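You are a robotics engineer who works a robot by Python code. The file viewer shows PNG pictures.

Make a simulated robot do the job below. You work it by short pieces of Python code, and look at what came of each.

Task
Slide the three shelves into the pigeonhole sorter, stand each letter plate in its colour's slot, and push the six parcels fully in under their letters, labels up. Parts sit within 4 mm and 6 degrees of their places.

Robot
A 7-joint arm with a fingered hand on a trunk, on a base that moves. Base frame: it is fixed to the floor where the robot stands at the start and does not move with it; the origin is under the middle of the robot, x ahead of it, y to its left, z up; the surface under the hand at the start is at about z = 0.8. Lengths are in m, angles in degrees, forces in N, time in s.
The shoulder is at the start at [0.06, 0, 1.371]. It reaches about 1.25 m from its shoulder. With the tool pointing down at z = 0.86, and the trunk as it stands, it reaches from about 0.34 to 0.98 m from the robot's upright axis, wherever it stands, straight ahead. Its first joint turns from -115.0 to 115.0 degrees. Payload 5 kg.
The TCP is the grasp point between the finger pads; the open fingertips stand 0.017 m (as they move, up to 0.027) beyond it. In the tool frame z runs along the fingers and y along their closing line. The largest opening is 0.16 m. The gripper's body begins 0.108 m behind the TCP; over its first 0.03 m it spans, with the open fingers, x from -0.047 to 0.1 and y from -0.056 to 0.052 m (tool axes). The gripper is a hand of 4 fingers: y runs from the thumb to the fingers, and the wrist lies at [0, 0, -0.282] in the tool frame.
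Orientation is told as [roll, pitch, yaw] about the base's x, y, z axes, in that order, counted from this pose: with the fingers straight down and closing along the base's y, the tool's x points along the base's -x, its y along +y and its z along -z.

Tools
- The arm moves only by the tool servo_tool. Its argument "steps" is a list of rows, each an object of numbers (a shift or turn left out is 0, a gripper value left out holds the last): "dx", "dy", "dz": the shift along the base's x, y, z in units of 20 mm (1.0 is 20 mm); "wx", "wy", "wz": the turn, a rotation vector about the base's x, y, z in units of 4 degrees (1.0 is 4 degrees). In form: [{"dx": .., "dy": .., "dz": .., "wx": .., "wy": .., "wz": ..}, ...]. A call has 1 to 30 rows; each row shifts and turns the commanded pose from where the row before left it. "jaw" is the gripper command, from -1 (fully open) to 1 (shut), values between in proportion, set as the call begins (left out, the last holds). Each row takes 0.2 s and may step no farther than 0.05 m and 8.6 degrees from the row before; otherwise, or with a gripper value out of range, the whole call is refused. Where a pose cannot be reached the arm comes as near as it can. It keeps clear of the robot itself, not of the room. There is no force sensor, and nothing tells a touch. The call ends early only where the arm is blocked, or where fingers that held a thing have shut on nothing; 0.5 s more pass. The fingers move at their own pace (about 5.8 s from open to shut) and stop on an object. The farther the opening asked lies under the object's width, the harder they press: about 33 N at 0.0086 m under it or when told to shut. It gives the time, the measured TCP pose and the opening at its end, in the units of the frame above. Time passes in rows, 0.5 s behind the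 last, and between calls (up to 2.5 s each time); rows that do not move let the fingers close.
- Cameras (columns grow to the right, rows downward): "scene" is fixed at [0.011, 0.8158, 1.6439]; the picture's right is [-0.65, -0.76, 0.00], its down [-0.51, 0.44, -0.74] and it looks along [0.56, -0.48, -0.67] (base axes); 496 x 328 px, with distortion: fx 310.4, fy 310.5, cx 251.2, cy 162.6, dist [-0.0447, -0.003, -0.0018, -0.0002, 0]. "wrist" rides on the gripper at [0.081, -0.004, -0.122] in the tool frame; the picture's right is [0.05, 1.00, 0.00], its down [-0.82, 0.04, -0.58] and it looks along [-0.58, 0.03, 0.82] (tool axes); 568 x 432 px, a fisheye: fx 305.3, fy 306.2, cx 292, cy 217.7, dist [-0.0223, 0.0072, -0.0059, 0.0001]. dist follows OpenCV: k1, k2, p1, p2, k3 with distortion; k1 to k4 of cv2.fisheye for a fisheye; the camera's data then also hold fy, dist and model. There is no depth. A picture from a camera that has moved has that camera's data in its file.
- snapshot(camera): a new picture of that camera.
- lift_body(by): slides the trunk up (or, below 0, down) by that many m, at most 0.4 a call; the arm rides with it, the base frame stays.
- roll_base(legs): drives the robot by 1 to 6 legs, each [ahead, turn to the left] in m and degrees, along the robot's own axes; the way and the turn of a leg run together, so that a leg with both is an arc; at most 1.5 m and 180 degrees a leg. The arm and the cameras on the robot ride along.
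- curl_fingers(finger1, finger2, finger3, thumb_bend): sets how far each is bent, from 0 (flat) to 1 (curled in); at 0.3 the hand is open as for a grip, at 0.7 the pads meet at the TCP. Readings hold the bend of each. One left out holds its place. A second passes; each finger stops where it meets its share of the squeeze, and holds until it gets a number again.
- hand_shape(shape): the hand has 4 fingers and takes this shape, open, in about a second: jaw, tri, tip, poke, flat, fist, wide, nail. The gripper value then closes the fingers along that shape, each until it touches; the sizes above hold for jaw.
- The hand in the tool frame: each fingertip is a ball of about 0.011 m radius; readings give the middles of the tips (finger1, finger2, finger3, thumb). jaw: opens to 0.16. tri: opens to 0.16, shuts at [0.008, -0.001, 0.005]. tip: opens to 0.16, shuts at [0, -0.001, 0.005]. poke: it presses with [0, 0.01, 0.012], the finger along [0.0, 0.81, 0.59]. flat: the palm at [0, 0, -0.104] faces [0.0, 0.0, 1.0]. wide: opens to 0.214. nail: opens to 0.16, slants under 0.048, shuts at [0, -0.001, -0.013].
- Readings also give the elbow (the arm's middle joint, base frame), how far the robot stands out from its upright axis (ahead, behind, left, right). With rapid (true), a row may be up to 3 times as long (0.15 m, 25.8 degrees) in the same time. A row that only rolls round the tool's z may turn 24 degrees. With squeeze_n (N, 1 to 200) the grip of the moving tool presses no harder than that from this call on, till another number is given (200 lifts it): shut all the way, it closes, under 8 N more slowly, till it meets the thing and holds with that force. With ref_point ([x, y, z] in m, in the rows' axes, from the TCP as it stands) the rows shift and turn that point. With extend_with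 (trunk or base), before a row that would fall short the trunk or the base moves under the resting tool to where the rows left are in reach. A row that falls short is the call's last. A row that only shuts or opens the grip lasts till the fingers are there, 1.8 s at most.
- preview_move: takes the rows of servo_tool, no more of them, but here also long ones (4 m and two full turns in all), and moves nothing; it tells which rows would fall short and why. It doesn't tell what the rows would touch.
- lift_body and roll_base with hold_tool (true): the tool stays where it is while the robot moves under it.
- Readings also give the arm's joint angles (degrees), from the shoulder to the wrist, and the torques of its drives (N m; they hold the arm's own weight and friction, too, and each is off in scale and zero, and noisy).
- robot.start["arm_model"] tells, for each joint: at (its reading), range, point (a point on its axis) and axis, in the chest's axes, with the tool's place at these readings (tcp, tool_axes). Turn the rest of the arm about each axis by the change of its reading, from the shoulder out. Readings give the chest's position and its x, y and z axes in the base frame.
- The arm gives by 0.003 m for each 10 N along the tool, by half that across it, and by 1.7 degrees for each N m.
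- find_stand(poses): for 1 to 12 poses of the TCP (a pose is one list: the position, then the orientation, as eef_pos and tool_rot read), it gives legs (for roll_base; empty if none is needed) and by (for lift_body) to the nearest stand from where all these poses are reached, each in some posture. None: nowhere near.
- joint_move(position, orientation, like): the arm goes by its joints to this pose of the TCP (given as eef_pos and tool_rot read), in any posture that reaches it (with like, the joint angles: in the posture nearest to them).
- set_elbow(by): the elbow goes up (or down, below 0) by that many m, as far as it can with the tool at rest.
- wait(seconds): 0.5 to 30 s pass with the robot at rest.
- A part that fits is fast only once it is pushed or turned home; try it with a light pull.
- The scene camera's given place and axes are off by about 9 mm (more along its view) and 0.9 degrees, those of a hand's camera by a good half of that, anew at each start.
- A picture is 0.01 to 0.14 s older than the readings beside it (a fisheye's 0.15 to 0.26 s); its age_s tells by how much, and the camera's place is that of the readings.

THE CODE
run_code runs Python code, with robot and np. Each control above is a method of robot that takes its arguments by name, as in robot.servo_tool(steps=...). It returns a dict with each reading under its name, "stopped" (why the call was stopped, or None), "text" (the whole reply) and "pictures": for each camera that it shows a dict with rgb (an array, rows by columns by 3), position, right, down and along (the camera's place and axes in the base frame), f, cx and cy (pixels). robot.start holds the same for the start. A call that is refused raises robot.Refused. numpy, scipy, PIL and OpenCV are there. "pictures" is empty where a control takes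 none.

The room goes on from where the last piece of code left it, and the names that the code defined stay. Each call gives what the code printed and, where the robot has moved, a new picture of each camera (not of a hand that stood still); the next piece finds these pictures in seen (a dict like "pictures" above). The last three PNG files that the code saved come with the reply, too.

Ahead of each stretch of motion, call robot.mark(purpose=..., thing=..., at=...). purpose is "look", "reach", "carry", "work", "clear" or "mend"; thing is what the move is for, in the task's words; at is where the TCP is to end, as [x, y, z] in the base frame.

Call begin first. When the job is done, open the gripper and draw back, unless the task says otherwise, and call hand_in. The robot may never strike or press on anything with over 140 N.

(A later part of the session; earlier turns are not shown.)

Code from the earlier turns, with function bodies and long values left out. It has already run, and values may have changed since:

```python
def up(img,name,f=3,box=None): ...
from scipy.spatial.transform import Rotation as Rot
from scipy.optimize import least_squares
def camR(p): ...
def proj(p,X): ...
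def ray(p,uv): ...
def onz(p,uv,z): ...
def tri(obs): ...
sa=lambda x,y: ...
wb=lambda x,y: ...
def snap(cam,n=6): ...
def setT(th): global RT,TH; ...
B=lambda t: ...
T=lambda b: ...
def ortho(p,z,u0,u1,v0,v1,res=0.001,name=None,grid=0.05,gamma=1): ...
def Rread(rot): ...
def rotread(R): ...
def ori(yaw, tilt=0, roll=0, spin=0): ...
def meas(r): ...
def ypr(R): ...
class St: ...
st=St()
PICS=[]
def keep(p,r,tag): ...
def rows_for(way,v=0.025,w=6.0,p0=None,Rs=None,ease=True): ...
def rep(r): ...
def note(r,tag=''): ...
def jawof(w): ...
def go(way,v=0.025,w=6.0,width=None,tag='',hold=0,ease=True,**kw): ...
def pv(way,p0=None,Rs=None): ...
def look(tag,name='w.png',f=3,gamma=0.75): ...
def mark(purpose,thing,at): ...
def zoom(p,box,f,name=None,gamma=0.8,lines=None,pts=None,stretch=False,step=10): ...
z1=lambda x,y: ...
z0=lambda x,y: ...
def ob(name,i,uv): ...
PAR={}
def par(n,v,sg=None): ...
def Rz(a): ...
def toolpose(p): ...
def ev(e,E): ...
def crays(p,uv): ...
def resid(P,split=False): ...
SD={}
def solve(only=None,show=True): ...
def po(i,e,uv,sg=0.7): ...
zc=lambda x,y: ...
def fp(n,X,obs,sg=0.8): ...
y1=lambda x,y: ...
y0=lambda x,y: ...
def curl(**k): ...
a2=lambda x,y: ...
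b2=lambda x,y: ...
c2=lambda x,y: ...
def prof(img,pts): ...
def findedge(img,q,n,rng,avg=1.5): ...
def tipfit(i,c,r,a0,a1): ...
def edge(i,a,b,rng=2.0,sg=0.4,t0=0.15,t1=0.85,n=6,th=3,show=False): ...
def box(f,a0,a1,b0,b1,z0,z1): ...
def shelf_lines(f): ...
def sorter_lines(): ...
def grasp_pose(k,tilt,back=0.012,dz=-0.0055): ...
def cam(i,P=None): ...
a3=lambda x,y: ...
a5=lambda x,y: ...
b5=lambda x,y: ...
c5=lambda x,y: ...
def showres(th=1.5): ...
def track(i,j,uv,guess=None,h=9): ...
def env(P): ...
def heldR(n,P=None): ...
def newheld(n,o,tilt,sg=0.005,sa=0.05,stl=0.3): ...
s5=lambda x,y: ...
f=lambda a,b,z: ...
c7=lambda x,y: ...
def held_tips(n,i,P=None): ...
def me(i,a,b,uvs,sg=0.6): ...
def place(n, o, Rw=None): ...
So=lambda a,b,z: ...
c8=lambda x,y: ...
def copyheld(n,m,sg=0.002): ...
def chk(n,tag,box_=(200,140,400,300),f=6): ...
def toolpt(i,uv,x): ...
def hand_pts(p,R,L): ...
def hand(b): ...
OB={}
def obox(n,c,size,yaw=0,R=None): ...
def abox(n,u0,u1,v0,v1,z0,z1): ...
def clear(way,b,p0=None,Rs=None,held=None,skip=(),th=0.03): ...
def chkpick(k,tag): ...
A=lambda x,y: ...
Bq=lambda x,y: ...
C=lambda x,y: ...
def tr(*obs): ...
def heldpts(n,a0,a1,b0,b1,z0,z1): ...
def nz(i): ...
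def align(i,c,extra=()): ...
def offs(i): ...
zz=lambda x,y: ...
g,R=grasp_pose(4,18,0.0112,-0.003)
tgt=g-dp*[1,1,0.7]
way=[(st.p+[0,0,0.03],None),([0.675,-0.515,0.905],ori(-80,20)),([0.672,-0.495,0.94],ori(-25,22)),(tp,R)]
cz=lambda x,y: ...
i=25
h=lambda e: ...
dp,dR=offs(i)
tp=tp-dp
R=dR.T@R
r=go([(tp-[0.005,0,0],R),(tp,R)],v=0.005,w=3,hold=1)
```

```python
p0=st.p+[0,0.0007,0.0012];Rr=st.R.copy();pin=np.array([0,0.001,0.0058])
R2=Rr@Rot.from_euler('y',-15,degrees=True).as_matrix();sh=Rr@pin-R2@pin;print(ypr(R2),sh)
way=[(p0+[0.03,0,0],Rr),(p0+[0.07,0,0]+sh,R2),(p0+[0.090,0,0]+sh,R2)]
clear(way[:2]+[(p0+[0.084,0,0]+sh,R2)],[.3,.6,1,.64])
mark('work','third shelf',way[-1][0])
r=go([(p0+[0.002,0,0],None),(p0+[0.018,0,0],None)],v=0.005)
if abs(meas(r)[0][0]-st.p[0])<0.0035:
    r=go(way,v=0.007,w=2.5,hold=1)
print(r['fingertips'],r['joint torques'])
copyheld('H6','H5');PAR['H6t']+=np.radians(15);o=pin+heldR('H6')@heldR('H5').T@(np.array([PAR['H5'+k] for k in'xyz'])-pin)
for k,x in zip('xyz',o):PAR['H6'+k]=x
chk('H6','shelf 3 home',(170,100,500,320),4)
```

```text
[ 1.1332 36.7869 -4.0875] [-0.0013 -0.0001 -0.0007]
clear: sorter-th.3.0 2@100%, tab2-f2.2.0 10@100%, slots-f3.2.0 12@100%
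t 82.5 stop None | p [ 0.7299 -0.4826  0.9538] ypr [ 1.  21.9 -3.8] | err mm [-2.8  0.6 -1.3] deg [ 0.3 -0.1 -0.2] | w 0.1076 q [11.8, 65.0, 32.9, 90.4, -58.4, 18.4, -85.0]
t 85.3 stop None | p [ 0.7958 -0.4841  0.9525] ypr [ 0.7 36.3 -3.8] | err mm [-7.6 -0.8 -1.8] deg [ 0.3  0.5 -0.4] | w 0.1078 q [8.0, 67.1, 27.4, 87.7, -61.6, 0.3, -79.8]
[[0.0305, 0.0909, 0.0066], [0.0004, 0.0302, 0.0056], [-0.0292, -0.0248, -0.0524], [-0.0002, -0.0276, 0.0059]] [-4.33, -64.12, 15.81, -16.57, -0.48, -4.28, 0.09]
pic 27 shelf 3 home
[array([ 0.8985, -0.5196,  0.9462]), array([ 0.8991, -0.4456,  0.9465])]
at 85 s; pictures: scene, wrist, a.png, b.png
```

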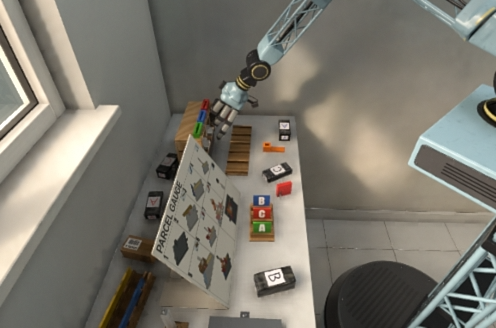

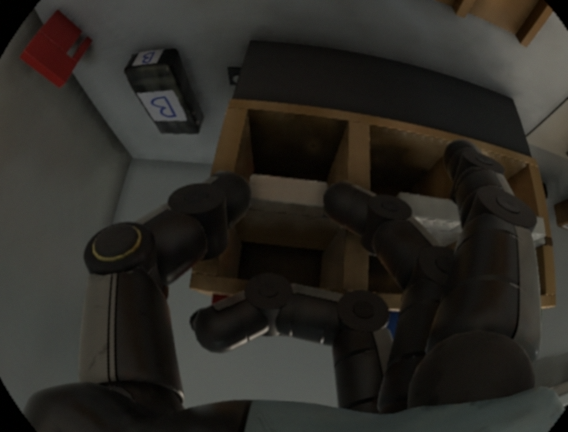

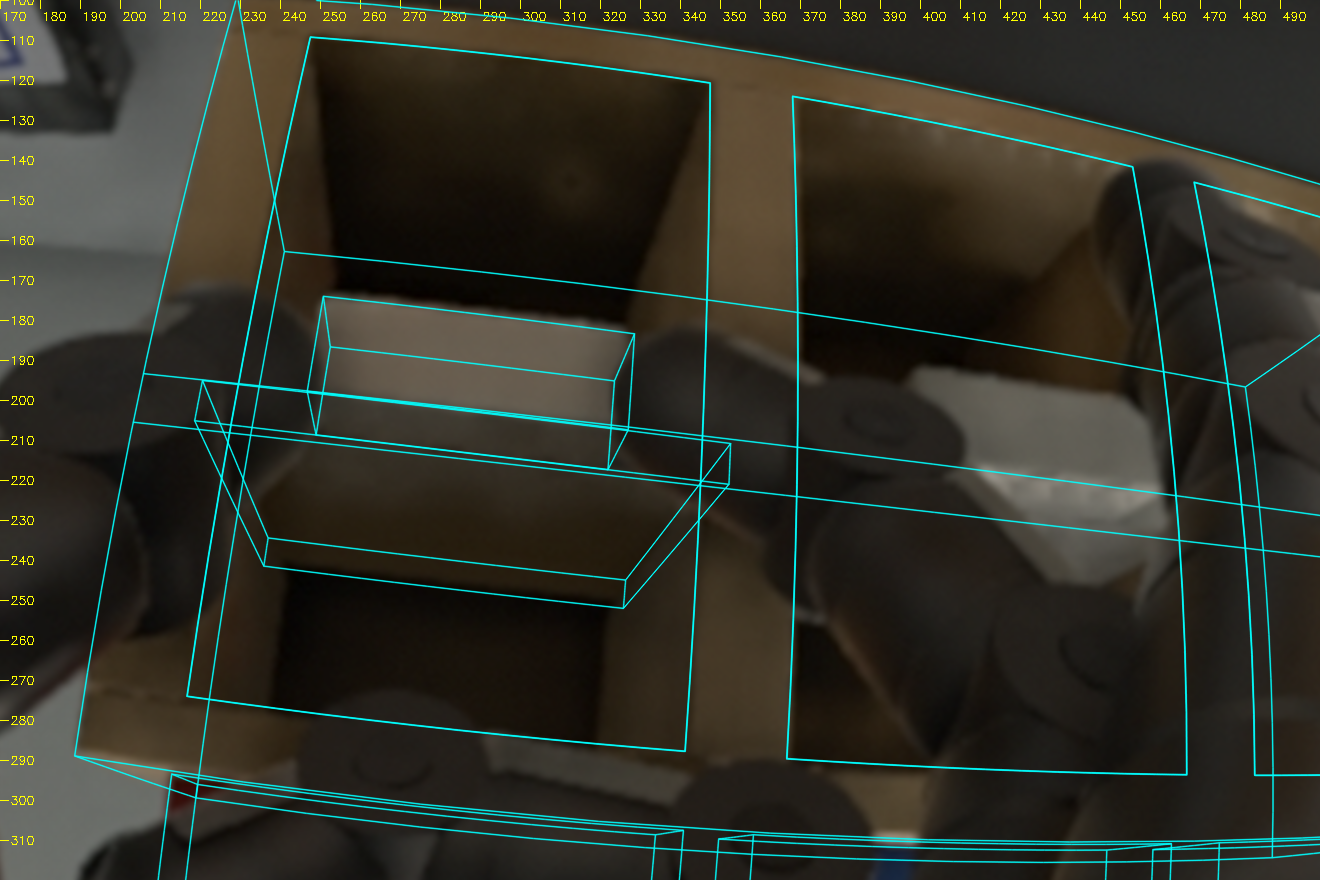

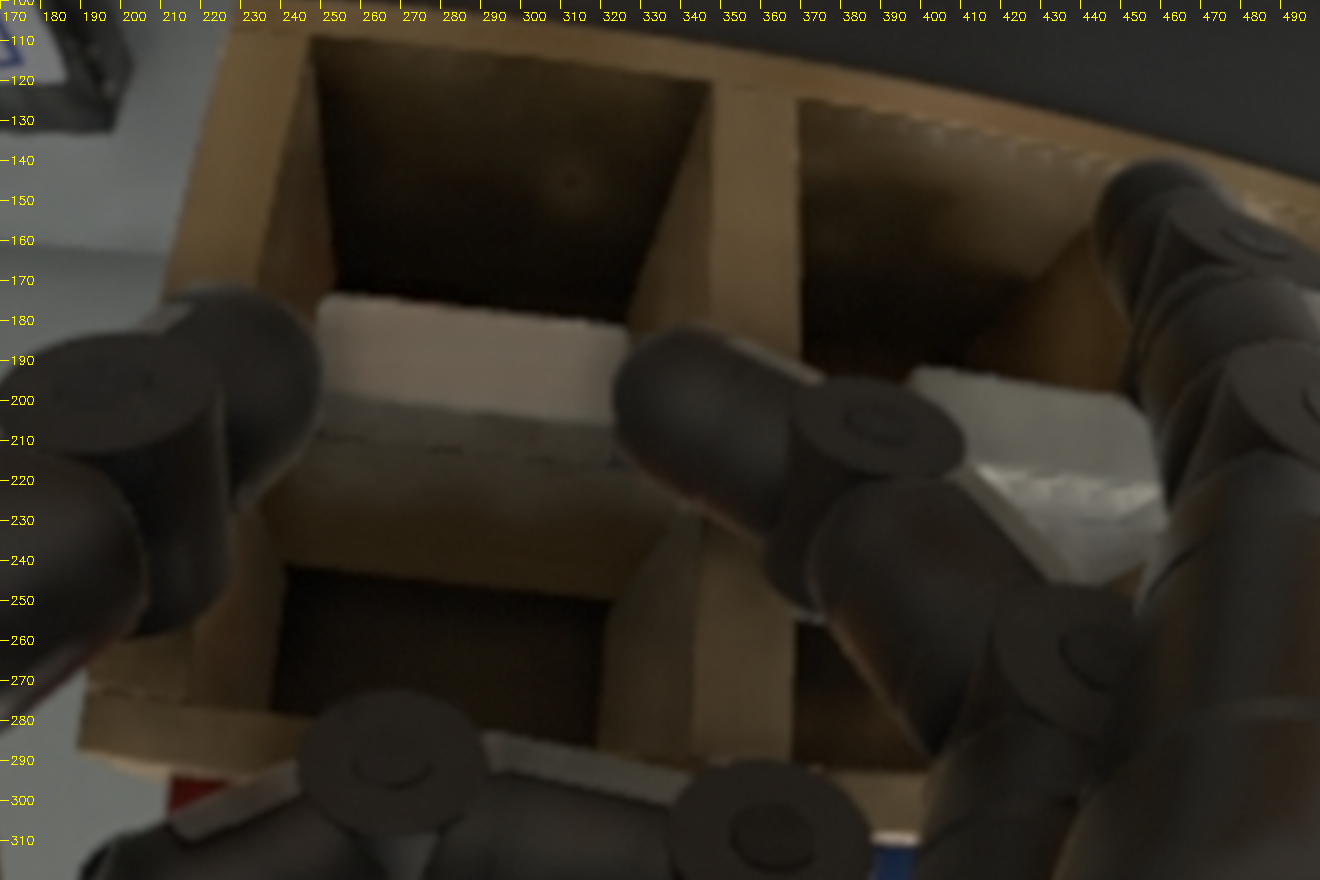

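```python
S6=snap('scene',10);zoom(S6,(240,185,290,248),18,'s.png')
zoom(PICS[0],(245,0,360,70),11,'a.png')
zoom(PICS[6],(470,0,568,95),11,'b.png');
```

```text
at 85 s; pictures: s.png, a.png, b.png
```

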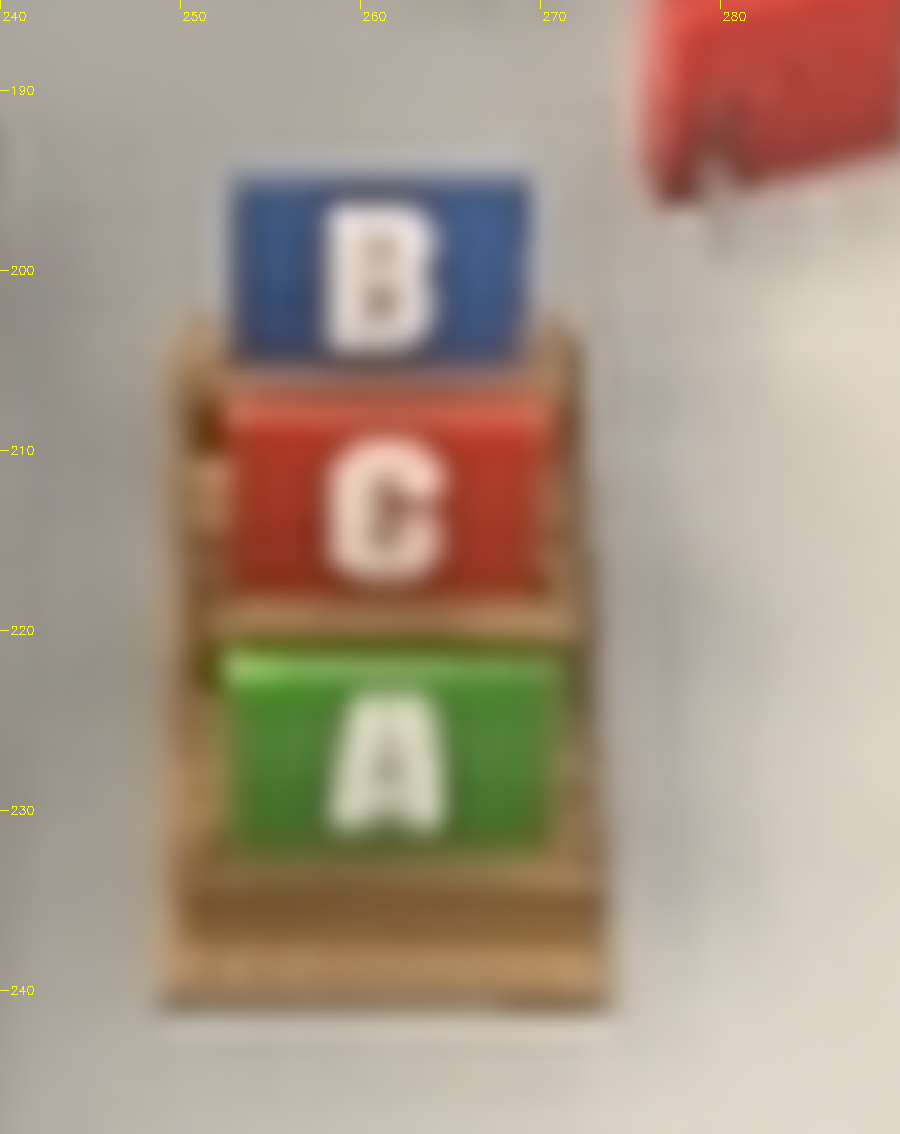

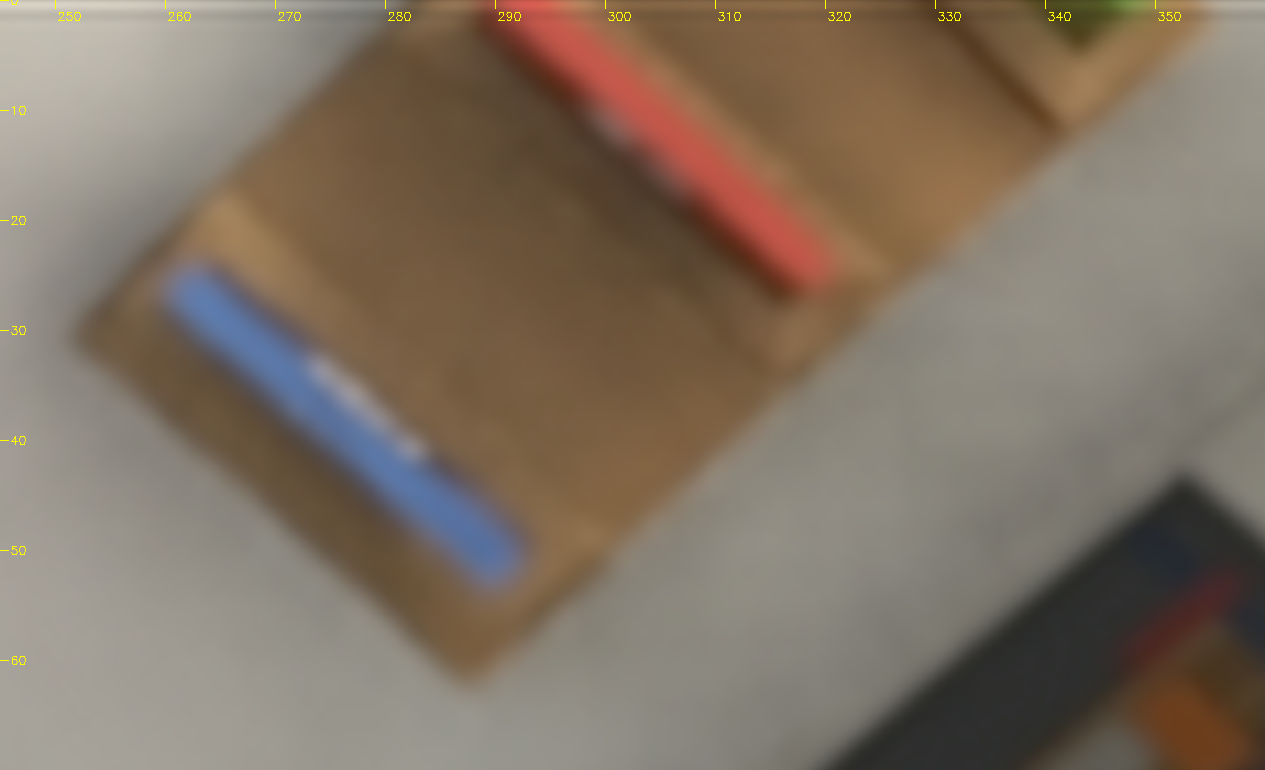

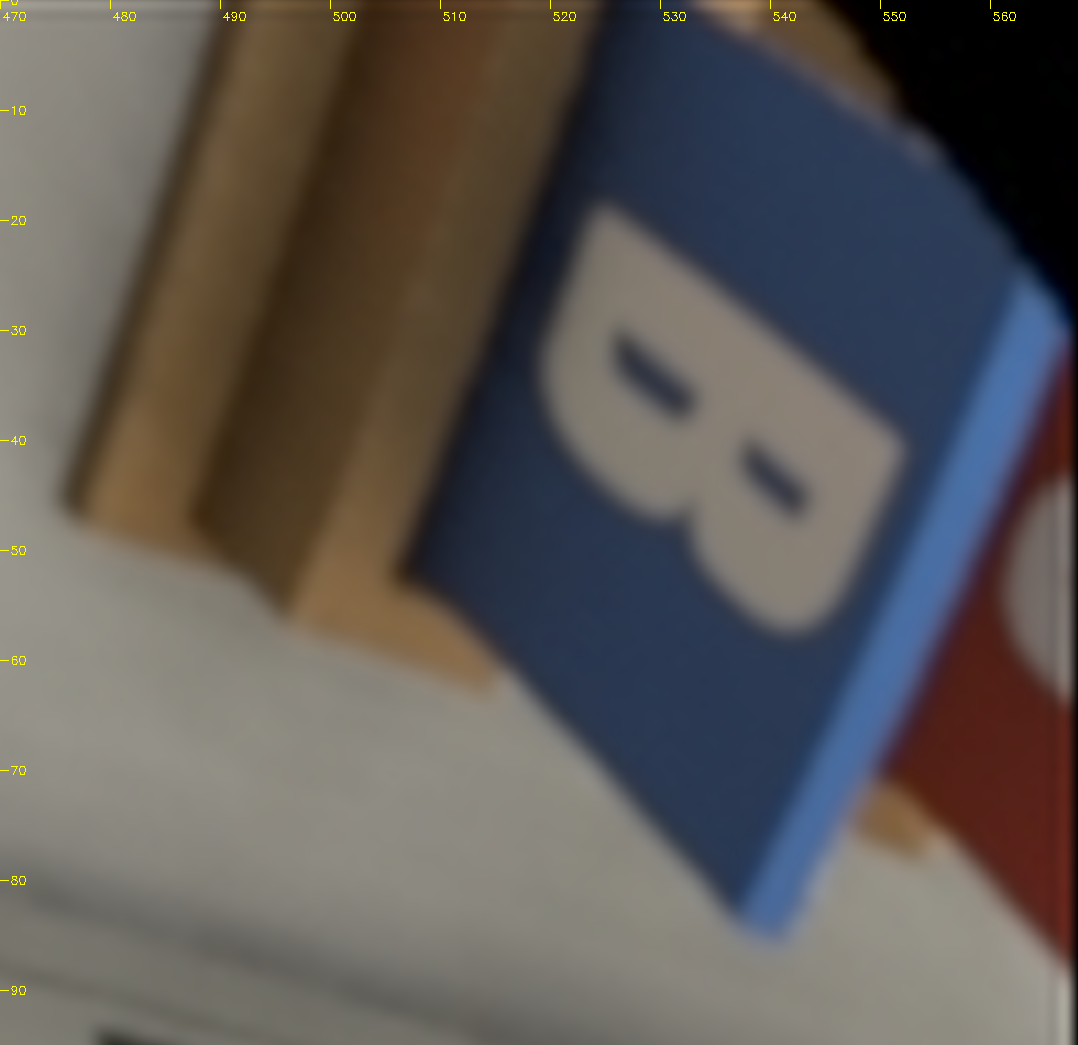

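```python
for n,v in zip(['pB','pC','pA'],[-0.148,-0.091,-0.034]): par(n+'_u',0.6);par(n+'_v',v);par(n+'_y',-np.pi/2,0.05)
par('pz',0.865);par('pw',0.028);par('pt',0.003,0.001)
zs_=lambda x,y:np.array([240+x/18,185+y/18]);za=lambda x,y:np.array([245+x/11,y/11]);zb=lambda x,y:np.array([470+x/11,y/11])
for n,a,b in [('pB',(228,172),(532,172)),('pC',(222,396),(552,396)),('pA',(220,650),(562,654))]:
    po('S',"Ob('%s',pt,pw,pz)"%n,zs_(*a),0.5);po('S',"Ob('%s',pt,-pw,pz)"%n,zs_(*b),0.5)
po(0,"Ob('pB',0,-pw,pz)",za(174,277));po(0,"Ob('pB',0,pw,pz)",za(517,574));po(0,"Ob('pC',0,pw,pz)",za(826,287))
po(6,"Ob('pB',pt,pw,pz)",zb(735,925));po(6,"Ob('pB',-pt,pw,pz)",zb(783,945));po(6,"Ob('pB',pt,-pw,pz)",zb(1036,228),2)
fp('pk',[.635,-.16,.82],[(6,zb(288,622)),(0,za(500,640))],1.5)
solve(show=False);print({k:(round(PAR[k],4),round(SD[k]*1000,1)) for k in PAR if k[0]=='p'})
print(T(onz(cam(6),zb(410,575),0.82)))
del OB['plates'];abox('prack',.563,.64,-.17,-.012,.79,.822)
for n in['pB','pC','pA']: obox(n,[PAR[n+'_u'],PAR[n+'_v'],PAR['pz']-.03],[.006,.056,.06],-90)
abox('tab3',.797,.816,-.501,-.461,.936,.95)
for n in['pB','pC','pA']:
  for tl in(10,20):
    R=ori(-90,tl);g=np.array([PAR[n+'_u'],PAR[n+'_v'],PAR['pz']-0.012])-R@[0,0,0.008]
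    for b in([.52,.52,1,.52],[.3,.52,1,.52],[.52,.52,.52,.52]): print(n,tl,b,end=' ');clear([(g,R)],b,p0=g+[0,0,.06],Rs=R)
```

```text
{'pit': (np.float64(0.0801), np.float64(0.2)), 'pB_u': (np.float64(0.6045), np.float64(0.6)), 'pB_v': (np.float64(-0.1455), np.float64(0.7)), 'pB_y': (np.float64(-1.5236), np.float64(17.8)), 'pC_u': (np.float64(0.6028), np.float64(1.0)), 'pC_v': (np.float64(-0.0915), np.float64(1.3)), 'pC_y': (np.float64(-1.5496), np.float64(33.7)), 'pA_u': (np.float64(0.6008), np.float64(1.7)), 'pA_v': (np.float64(-0.035), np.float64(2.0)), 'pA_y': (np.float64(-1.5577), np.float64(34.9)), 'pz': (np.float64(0.8729), np.float64(1.1)), 'pw': (np.float64(0.0285), np.float64(0.4)), 'pt': (np.float64(0.0027), np.float64(0.5)), 'pk_u': (np.float64(0.641), np.float64(1.5)), 'pk_v': (np.float64(-0.1546), np.float64(2.1)), 'pk_z': (np.float64(0.8245), np.float64(3.2))}
[ 0.6346 -0.1417  0.82  ]
pB 10 [0.52, 0.52, 1, 0.52] clear: pB-f2.3.0 9@90%, pC-f1.3.0 19@81%, prack-f1.3.0 27@100%
pB 10 [0.3, 0.52, 1, 0.52] clear: board-f1.3.0 7@100%, pB-f2.3.0 9@90%
pB 10 [0.52, 0.52, 0.52, 0.52] clear: pB-f2.3.0 9@90%, pC-f1.3.0 19@81%, prack-f1.3.0 27@100%
pB 20 [0.52, 0.52, 1, 0.52] clear: pB-f2.3.0 9@90%, pC-f1.3.0 20@72%, prack-f1.3.0 22@100%
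pB 20 [0.3, 0.52, 1, 0.52] clear: board-f1.3.0 5@100%, pB-f2.3.0 9@90%
pB 20 [0.52, 0.52, 0.52, 0.52] clear: pB-f2.3.0 9@90%, pC-f1.3.0 20@72%, prack-f1.3.0 22@100%
pC 10 [0.52, 0.52, 1, 0.52] clear: pC-f2.3.0 9@90%, pA-f1.3.0 21@81%, prack-f1.3.0 26@100%
pC 10 [0.3, 0.52, 1, 0.52] clear: pC-f2.3.0 9@90%, board-f1.3.0 9@100%
pC 10 [0.52, 0.52, 0.52, 0.52] clear: pC-f2.3.0 9@90%, pB-f3.3.0 17@100%, pA-f1.3.0 21@81%, prack-f1.3.0 26@100%
pC 20 [0.52, 0.52, 1, 0.52] clear: pC-f2.3.0 9@90%, prack-f1.3.0 22@100%, pA-f1.3.0 22@72%
pC 20 [0.3, 0.52, 1, 0.52] clear: board-f1.3.0 7@100%, pC-f2.3.0 9@90%
pC 20 [0.52, 0.52, 0.52, 0.52] clear: pC-f2.3.0 9@90%, pB-f3.3.0 19@100%, prack-f1.3.0 22@100%, pA-f1.3.0 22@72%
pA 10 [0.52, 0.52, 1, 0.52] clear: pA-f2.3.0 9@90%, prack-f1.3.0 27@100%
pA 10 [0.3, 0.52, 1, 0.52] clear: pA-f2.3.0 9@90%, board-f1.3.0 11@100%
pA 10 [0.52, 0.52, 0.52, 0.52] clear: pA-f2.3.0 9@90%, pC-f3.3.0 19@100%, prack-f1.3.0 27@100%
pA 20 [0.52, 0.52, 1, 0.52] clear: pA-f2.3.0 9@90%, prack-f1.3.0 21@100%
pA 20 [0.3, 0.52, 1, 0.52] clear: board-f1.3.0 8@100%, pA-f2.3.0 9@90%
pA 20 [0.52, 0.52, 0.52, 0.52] clear: pA-f2.3.0 9@90%, pC-f3.3.0 21@100%, prack-f1.3.0 21@100%
at 85 s; pictures: none, as the robot has not moved
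```

```python
def plate_grasp(n,tilt=10,dz=-0.014):
    R=ori(np.degrees(PAR[n+'_y'])+90,tilt);return np.array([PAR[n+'_u'],PAR[n+'_v'],PAR['pz']+dz])-R@[0,-0.001,0.006],R
PAR['pC_y']=PAR['pA_y']=-np.pi/2+0.034
g,R=plate_grasp('pC');print(g,ypr(R))
p1=st.p+[-0.07,0.005,0.008]
way=[([0.64,-0.33,0.97],ori(0,25)),(g+[-0.005,-0.02,0.07],R),(g+[0,0,0.045],R)]
for b in(.3,.65): clear(way,[b]*4,p0=p1,Rs=st.R)
clear([(g,R)],[.65]*4,p0=way[-1][0],Rs=R)
mark('clear','third shelf',p1)
r=go([(st.p+[-0.007,0,0],None)])
r=curl(finger2=0.56,thumb_bend=0.575)
r=go([(p1,None)],v=0.025)
mark('reach','red letter plate C',g)
r=robot.hand_shape(shape='jaw');note(r);print(r['fingertips'])
r=go(way,v=0.022,width=0.024,hold=2,squeeze_n=25);print(r['fingertips'],r['bend'])
def plate_lines(f,h=0.067): return box(f,-PAR['pt'],PAR['pt'],-PAR['pw'],PAR['pw'],-h,0)
def chkplates(tag,ns,box_=(120,60,450,330),f=4):
    look(tag,None);E=env(PAR);q=cam(-1)
    zoom(q,box_,f,'a.png',0.7,lines=sum([plate_lines(lambda a,b,z:E['Ob'](n,a,b,z+PAR['pz'])) for n in ns],[]));zoom(q,box_,f,'b.png',0.7)
chkplates('over plate C',['pA','pB','pC'])
```

```text
[ 0.6017 -0.0906  0.8648] [ 1.9481 10.      0.    ]
clear: 
clear: pC-f1.3.0 20@100%
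clear: pA-f2.2.0 4@100%, pC-f1.3.0 7@62%, pB-th.2.0 8@100%, prack-f1.3.0 20@100%
t 85.9 stop None | p [ 0.7954 -0.4839  0.9527] ypr [ 1.  36.5 -3.8] | err mm [-0.9 -0.5 -1.6] deg [ 0.3  0.3 -0.1] | w 0.1078 q [8.2, 67.0, 27.4, 88.0, -61.8, -0.1, -79.9]
t 87.2 stop None | p [ 0.7958 -0.4832  0.9529] ypr [ 1.2 36.8 -3.9] | err mm [-0.5  0.1 -1.4] deg [ 0.2 -0.   0. ] | w 0.1192 q [8.3, 66.9, 27.4, 88.1, -62.0, -0.4, -80.1]
  tips [[0.0305, 0.0909, 0.0066], [0.0001, 0.0383, 0.0073], [-0.0292, -0.0248, -0.0524], [0.0001, -0.039, 0.0047]] bend [0.3, 0.56, 1.0, 0.57]
t 88.5 stop None | p [ 0.7327 -0.4785  0.9603] ypr [ 1.1 36.8 -4. ] | err mm [-0.6 -0.2 -2. ] deg [ 0.1 -0.  -0. ] | w 0.1185 q [6.3, 60.9, 18.4, 97.7, -58.2, -10.0, -80.3]
t 89.4 stop None | p [ 0.7328 -0.4785  0.9604] ypr [ 1.2 36.8 -3.9] | err mm [-0.5 -0.2 -1.9] deg [ 0.2 -0.   0. ] | w 0.1596 q [6.4, 60.9, 18.6, 97.7, -58.3, -9.9, -80.3]
[[0.0305, 0.0909, 0.0066], [-0.0004, 0.089, 0.0071], [-0.0295, 0.0823, 0.0094], [0.0005, -0.0889, 0.0065]]
t 94.2 stop None | p [ 0.6005 -0.0884  0.9072] ypr [ 2.1 10.  -0.2] | err mm [-1.2  2.1 -2.6] deg [-0.2 -0.   0.1] | w 0.0235 q [-42.5, 52.7, -1.3, 121.4, -27.4, -4.6, -69.3]
[[0.0295, 0.0225, 0.0064], [-0.001, 0.0216, 0.0059], [-0.0305, 0.0218, 0.006], [-0.0004, -0.0251, 0.0042]] [0.64, 0.64, 0.64, 0.64]
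pic 28 over plate C
at 94 s; pictures: scene, wrist, a.png, b.png
```

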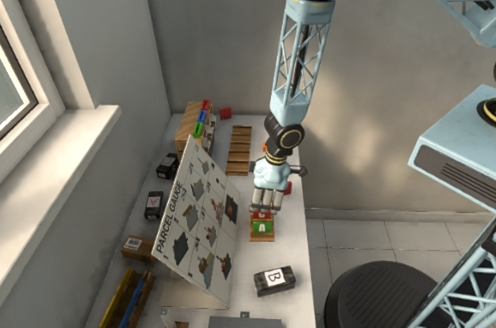

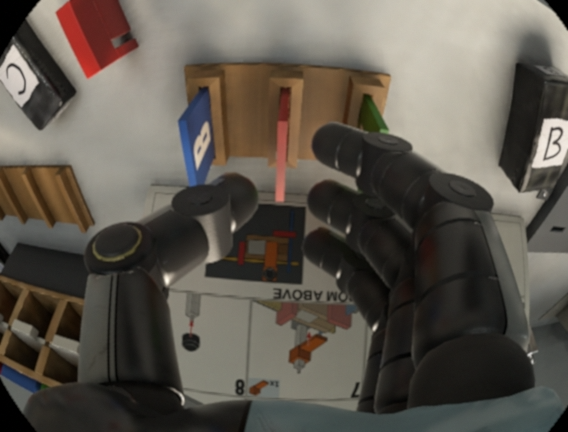

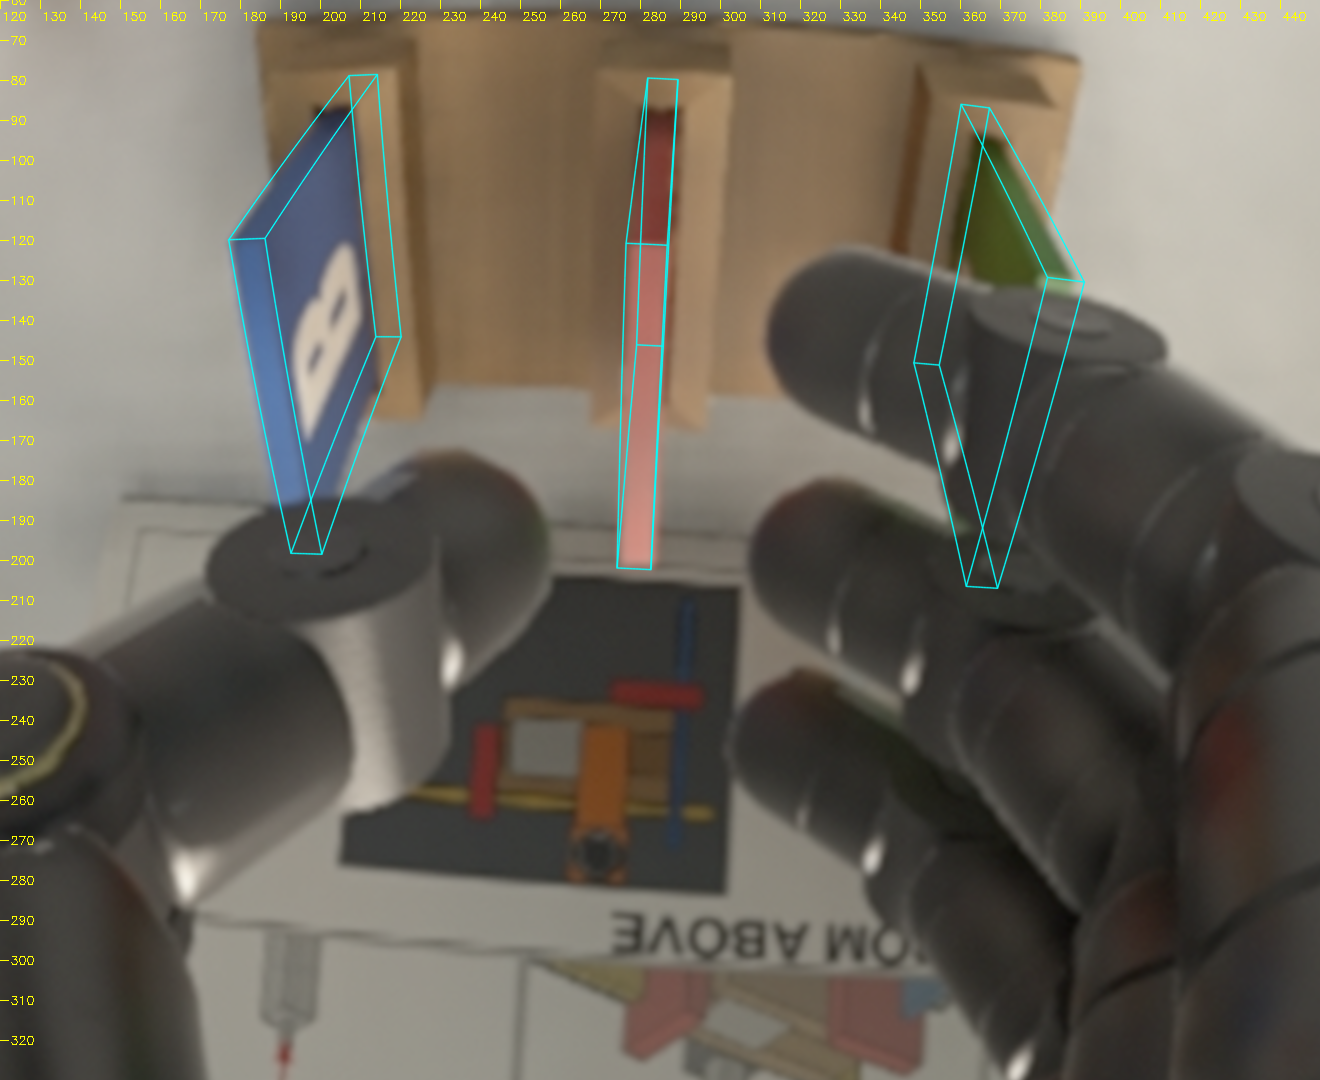

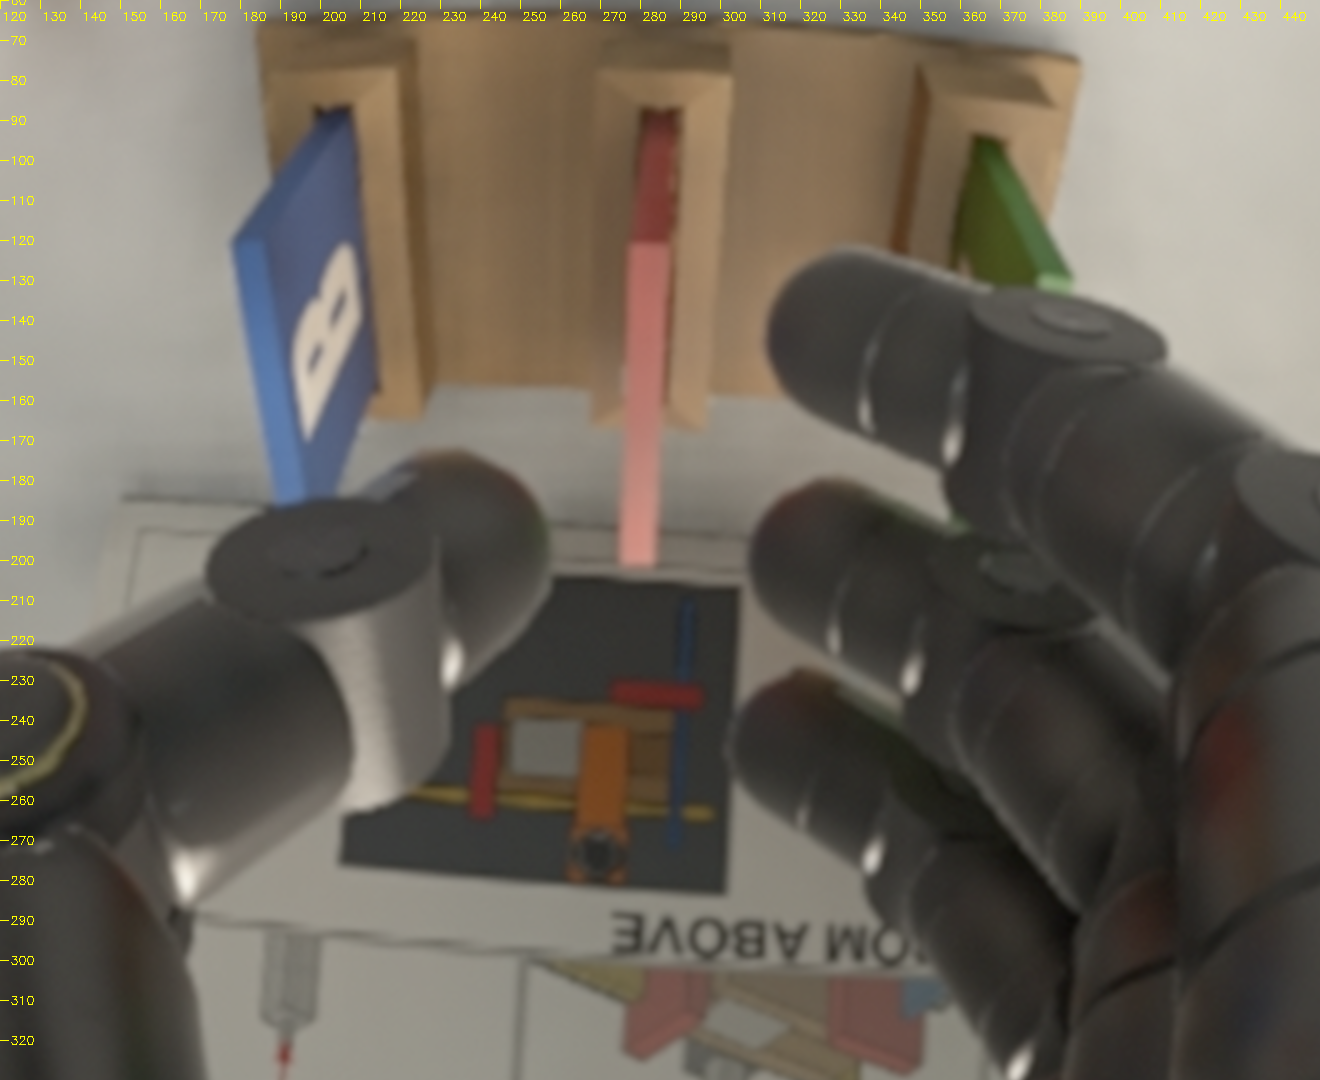

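```python
zz=lambda x,y:np.array([120+x/4,60+y/4])
for e,uv in [("'pC',pt,-pw",(629,243)),("'pC',-pt,-pw",(669,244)),("'pC',pt,pw",(619,566)),("'pC',-pt,pw",(656,567)),("'pB',pt,-pw",(231,240)),("'pB',-pt,-pw",(265,238)),("'pA',pt,-pw",(1038,274)),("'pA',-pt,-pw",(1075,278))]: po(28,'Ob(%s,pz)'%e,zz(*uv),0.5)
solve(lambda k:k[0]=='p' and k!='pit' or nz(28)(k))
g,R=plate_grasp('pC');dp,dR=offs(28);print(g,dp)
r=go([(g-dp*0.7,R)],v=0.012)
r=robot.servo_tool(steps=[{}],jaw=1);note(r);print(r['fingertips'],r['bend'])
chkplates('gripped C',['pC'],(200,70,380,290),5)
```

```text
rms 0.65 pB_u 0.6047±0.3; pB_v -0.1454±0.3; pB_y -1.5197±13.9; pC_u 0.6028±0.4; pC_v -0.0912±0.4; pC_y -1.5334±5.5; pA_u 0.6006±0.4; pA_v -0.0363±0.8; pA_y -1.5348±28.6; pz 0.8726±0.5; pw 0.0284±0.2; pt 0.0027±0.1; pk_u 0.6410±1.4; pk_v -0.1546±2.1; pk_z 0.8245±3.1
[ 0.6017 -0.0902  0.8645] [-0.0001  0.0016 -0.0022]
t 95.7 stop None | p [ 0.6013 -0.0909  0.8635] ypr [ 2.2 10.1 -0.1] | err mm [-0.4  0.4 -2.6] deg [-0.1 -0.1  0. ] | w 0.0235 q [-43.8, 57.8, -3.0, 119.2, -27.0, -7.8, -69.1]
t 97.4 stop None | p [ 0.6016 -0.0909  0.8632] ypr [ 2.1 10.   0. ] | err mm [-0.1  0.4 -2.9] deg [-0. -0. -0.] | w 0.0006 q [-43.8, 57.8, -3.0, 119.1, -27.0, -7.8, -69.1]
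[[0.0306, 0.0087, 0.0065], [0.0003, 0.0098, 0.0063], [-0.0306, 0.0097, 0.0064], [-0.0001, -0.0129, 0.0039]] [0.7, 0.7, 0.7, 0.7]
pic 29 gripped C
at 97 s; pictures: scene, wrist, a.png, b.png
```

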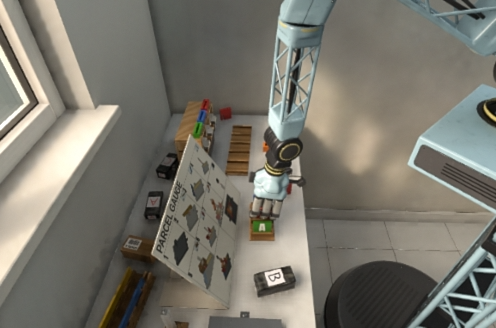

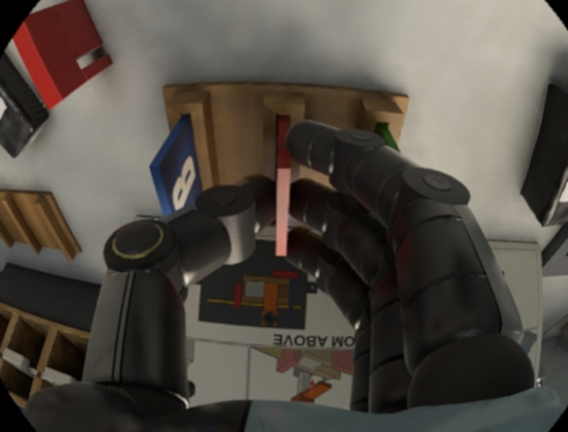

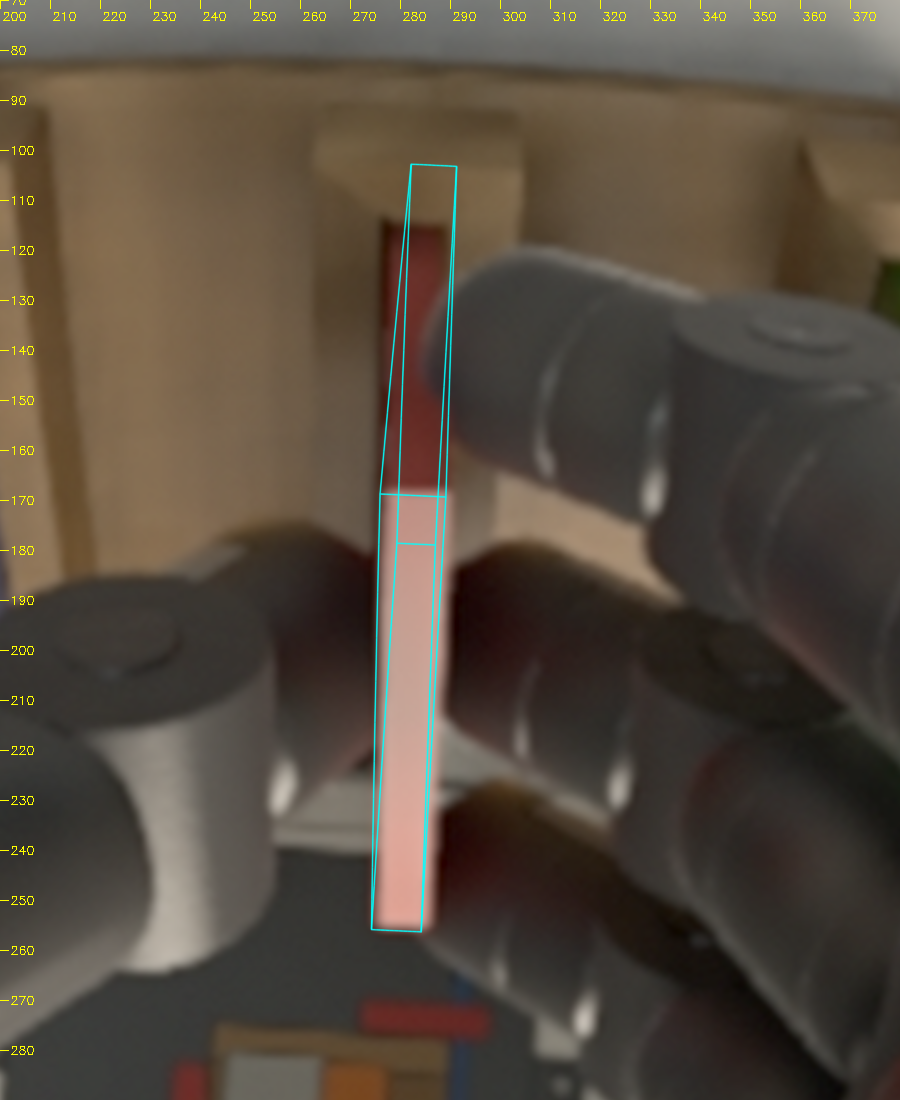

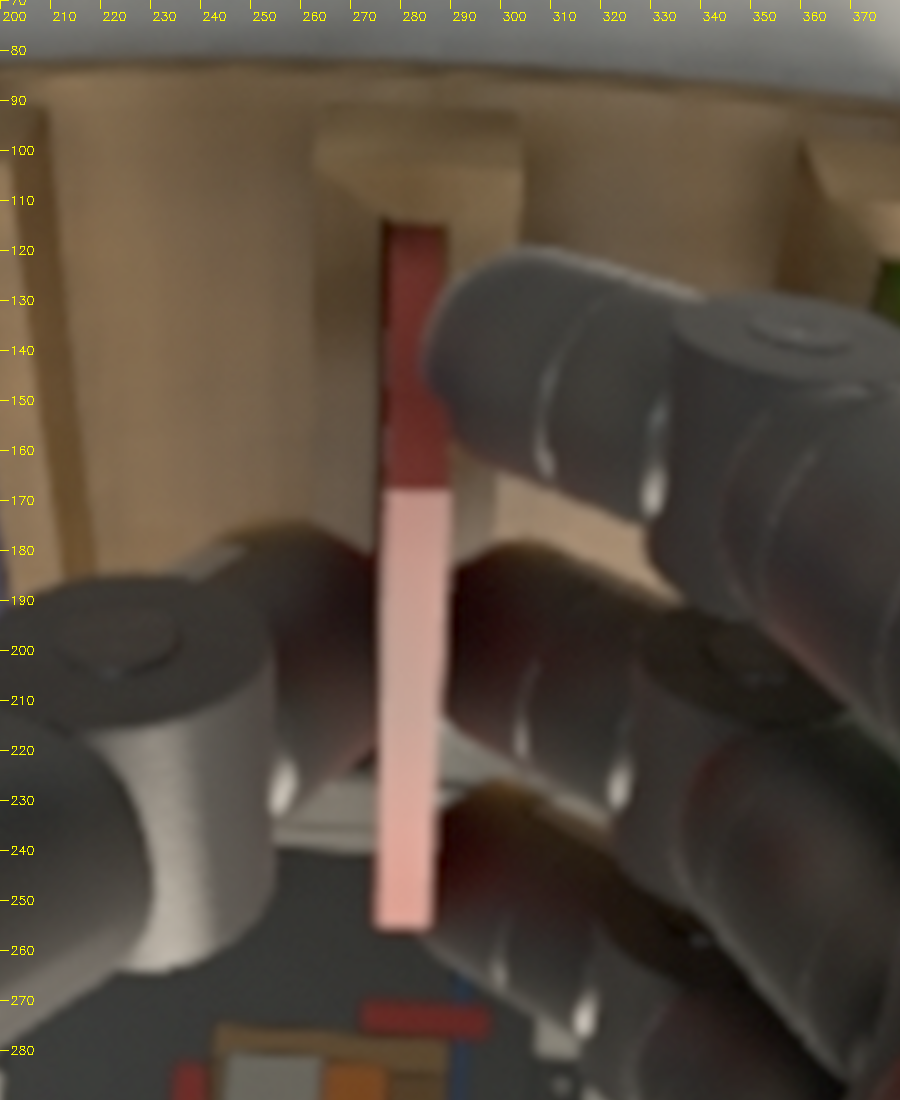

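```python
def hold_from(n,i,o,Rw,sg=0.001,sa=0.03):
    q=cam(i);t=q['tR'].T@(np.array(o)-q['tp']);Rh=q['tR'].T@Rw
    x=least_squares(lambda x:Rot.from_matrix(Rh.T@heldR('',dict(t=x[0],w=x[1],r=x[2]))).as_rotvec(),[0.3,0,0]).x
    for k,a in zip('xyz',t):par(n+k,a,sg)
    for k,a in zip('twr',x):par(n+k,a,sa)
    print(n,t,np.degrees(x))
par('ph',0.067,0.004)
hold_from('HC',29,[PAR['pC_u'],PAR['pC_v'],PAR['pz']],Rz(PAR['pC_y']+np.pi/2))
def slot(c,dz): return So((PAR['sl_u0']+PAR['sl_u1'])/2,c*PAR['pit'],PAR['z5']+PAR['ph']+dz)
tp,R=place('HC',slot(-1,0.012),Rz(PAR['sy']-np.pi/2));print(tp,ypr(R))
way=[(st.p+[0,0,0.04],None),(st.p+[0,-0.003,0.09],None),([0.66,-0.27,1.06],ori(-35,10)),(tp+[-0.04,0.02,0.015],R),(tp,R)]
hp=heldpts('HC',-.0285,.0285,-.003,.003,-.067,0)
del OB['pC'];clear(way,[.7]*4,held=hp);pv(way)
```

```text
HC [-0.0023 -0.0005 -0.0082] [10.0012  0.0305  0.0867]
[ 0.8336 -0.4803  1.085 ] [-90.0067  10.0012  -0.0867]
clear: prack-held -14@0%, table-held 9@0%, pA-f1.1.8 11@0%, slots-held 12@100%, pB-th.1.8 13@0%, sorter-held 29@100%
every row is in reach
fingertips at the last pose, as now bent (base frame): [[0.907, 0.3, 1.072], [0.93, 0.28, 1.077], [0.951, 0.26, 1.082], [0.914, 0.265, 1.079]]
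at 97 s; pictures: scene, wrist
```

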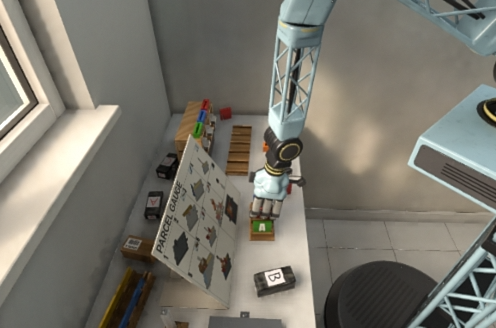

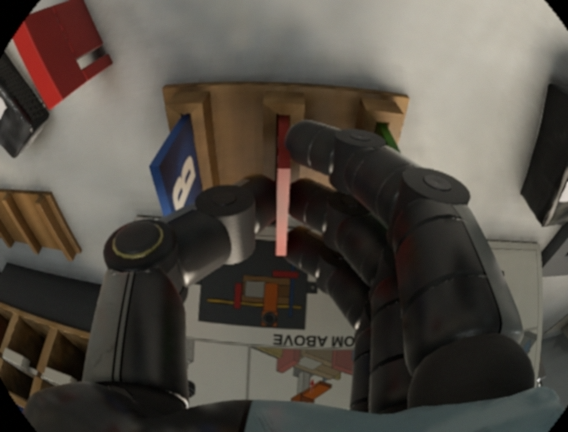

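```python
mark('carry','red letter plate C',tp)
r=go(way,v=0.025,w=6,hold=0)
r=robot.wait(seconds=0.5);note(r);print(r['fingertips'],T(r['elbow']))
def chkslot(n,c,tag):
    look(tag,None);q=cam(-1);E=env(PAR);i=len(PICS)-1;P=PAR
    L=box(lambda a,b,z:E['Hd'](n,i,a,b,z),-P['pw'],P['pw'],-P['pt'],P['pt'],-P['ph'],0)
    zoom(q,(215,50,365,270),6,'a.png',0.7,lines=L+sorter_lines());zoom(q,(235,60,335,170),10,'b.png',0.7)
    st.S=snap('scene');zoom(cam(st.S),(165,60,240,150),10,'s.png',lines=L)
    print([E['Hd'](n,i,a,0,-P['ph'])-slot(c,-P['ph']) for a in(-P['pw'],P['pw'])])
chkslot('HC',-1,'C over slot')
```

```text
t 102.8 stop None | p [ 0.8332 -0.4795  1.0807] ypr [-90.   10.4  -0.1] | err mm [-0.4  0.7 -4.3] deg [-0.4  0.  -0. ] | w 0.0009 q [-25.9, 63.3, -11.4, 58.3, 0.9, 54.5, -25.8]
t 103.3 stop None | p [ 0.8328 -0.4794  1.081 ] ypr [-90.   10.5  -0.1] | err mm [-0.8  0.9 -4. ] deg [-0.5  0.  -0. ] | w 0.0009 q [-26.0, 63.2, -11.4, 58.6, 0.9, 54.2, -25.8]
[[0.0306, 0.0087, 0.0065], [0.0003, 0.0098, 0.0063], [-0.0306, 0.0097, 0.0064], [-0.0001, -0.0129, 0.0039]] [ 0.4748 -0.2159  1.5603]
pic 30 C over slot
[array([-0.0014,  0.0301,  0.0087]), array([-0.0014, -0.0267,  0.0091])]
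at 103 s; pictures: scene, wrist, a.png, b.png, s.png
```

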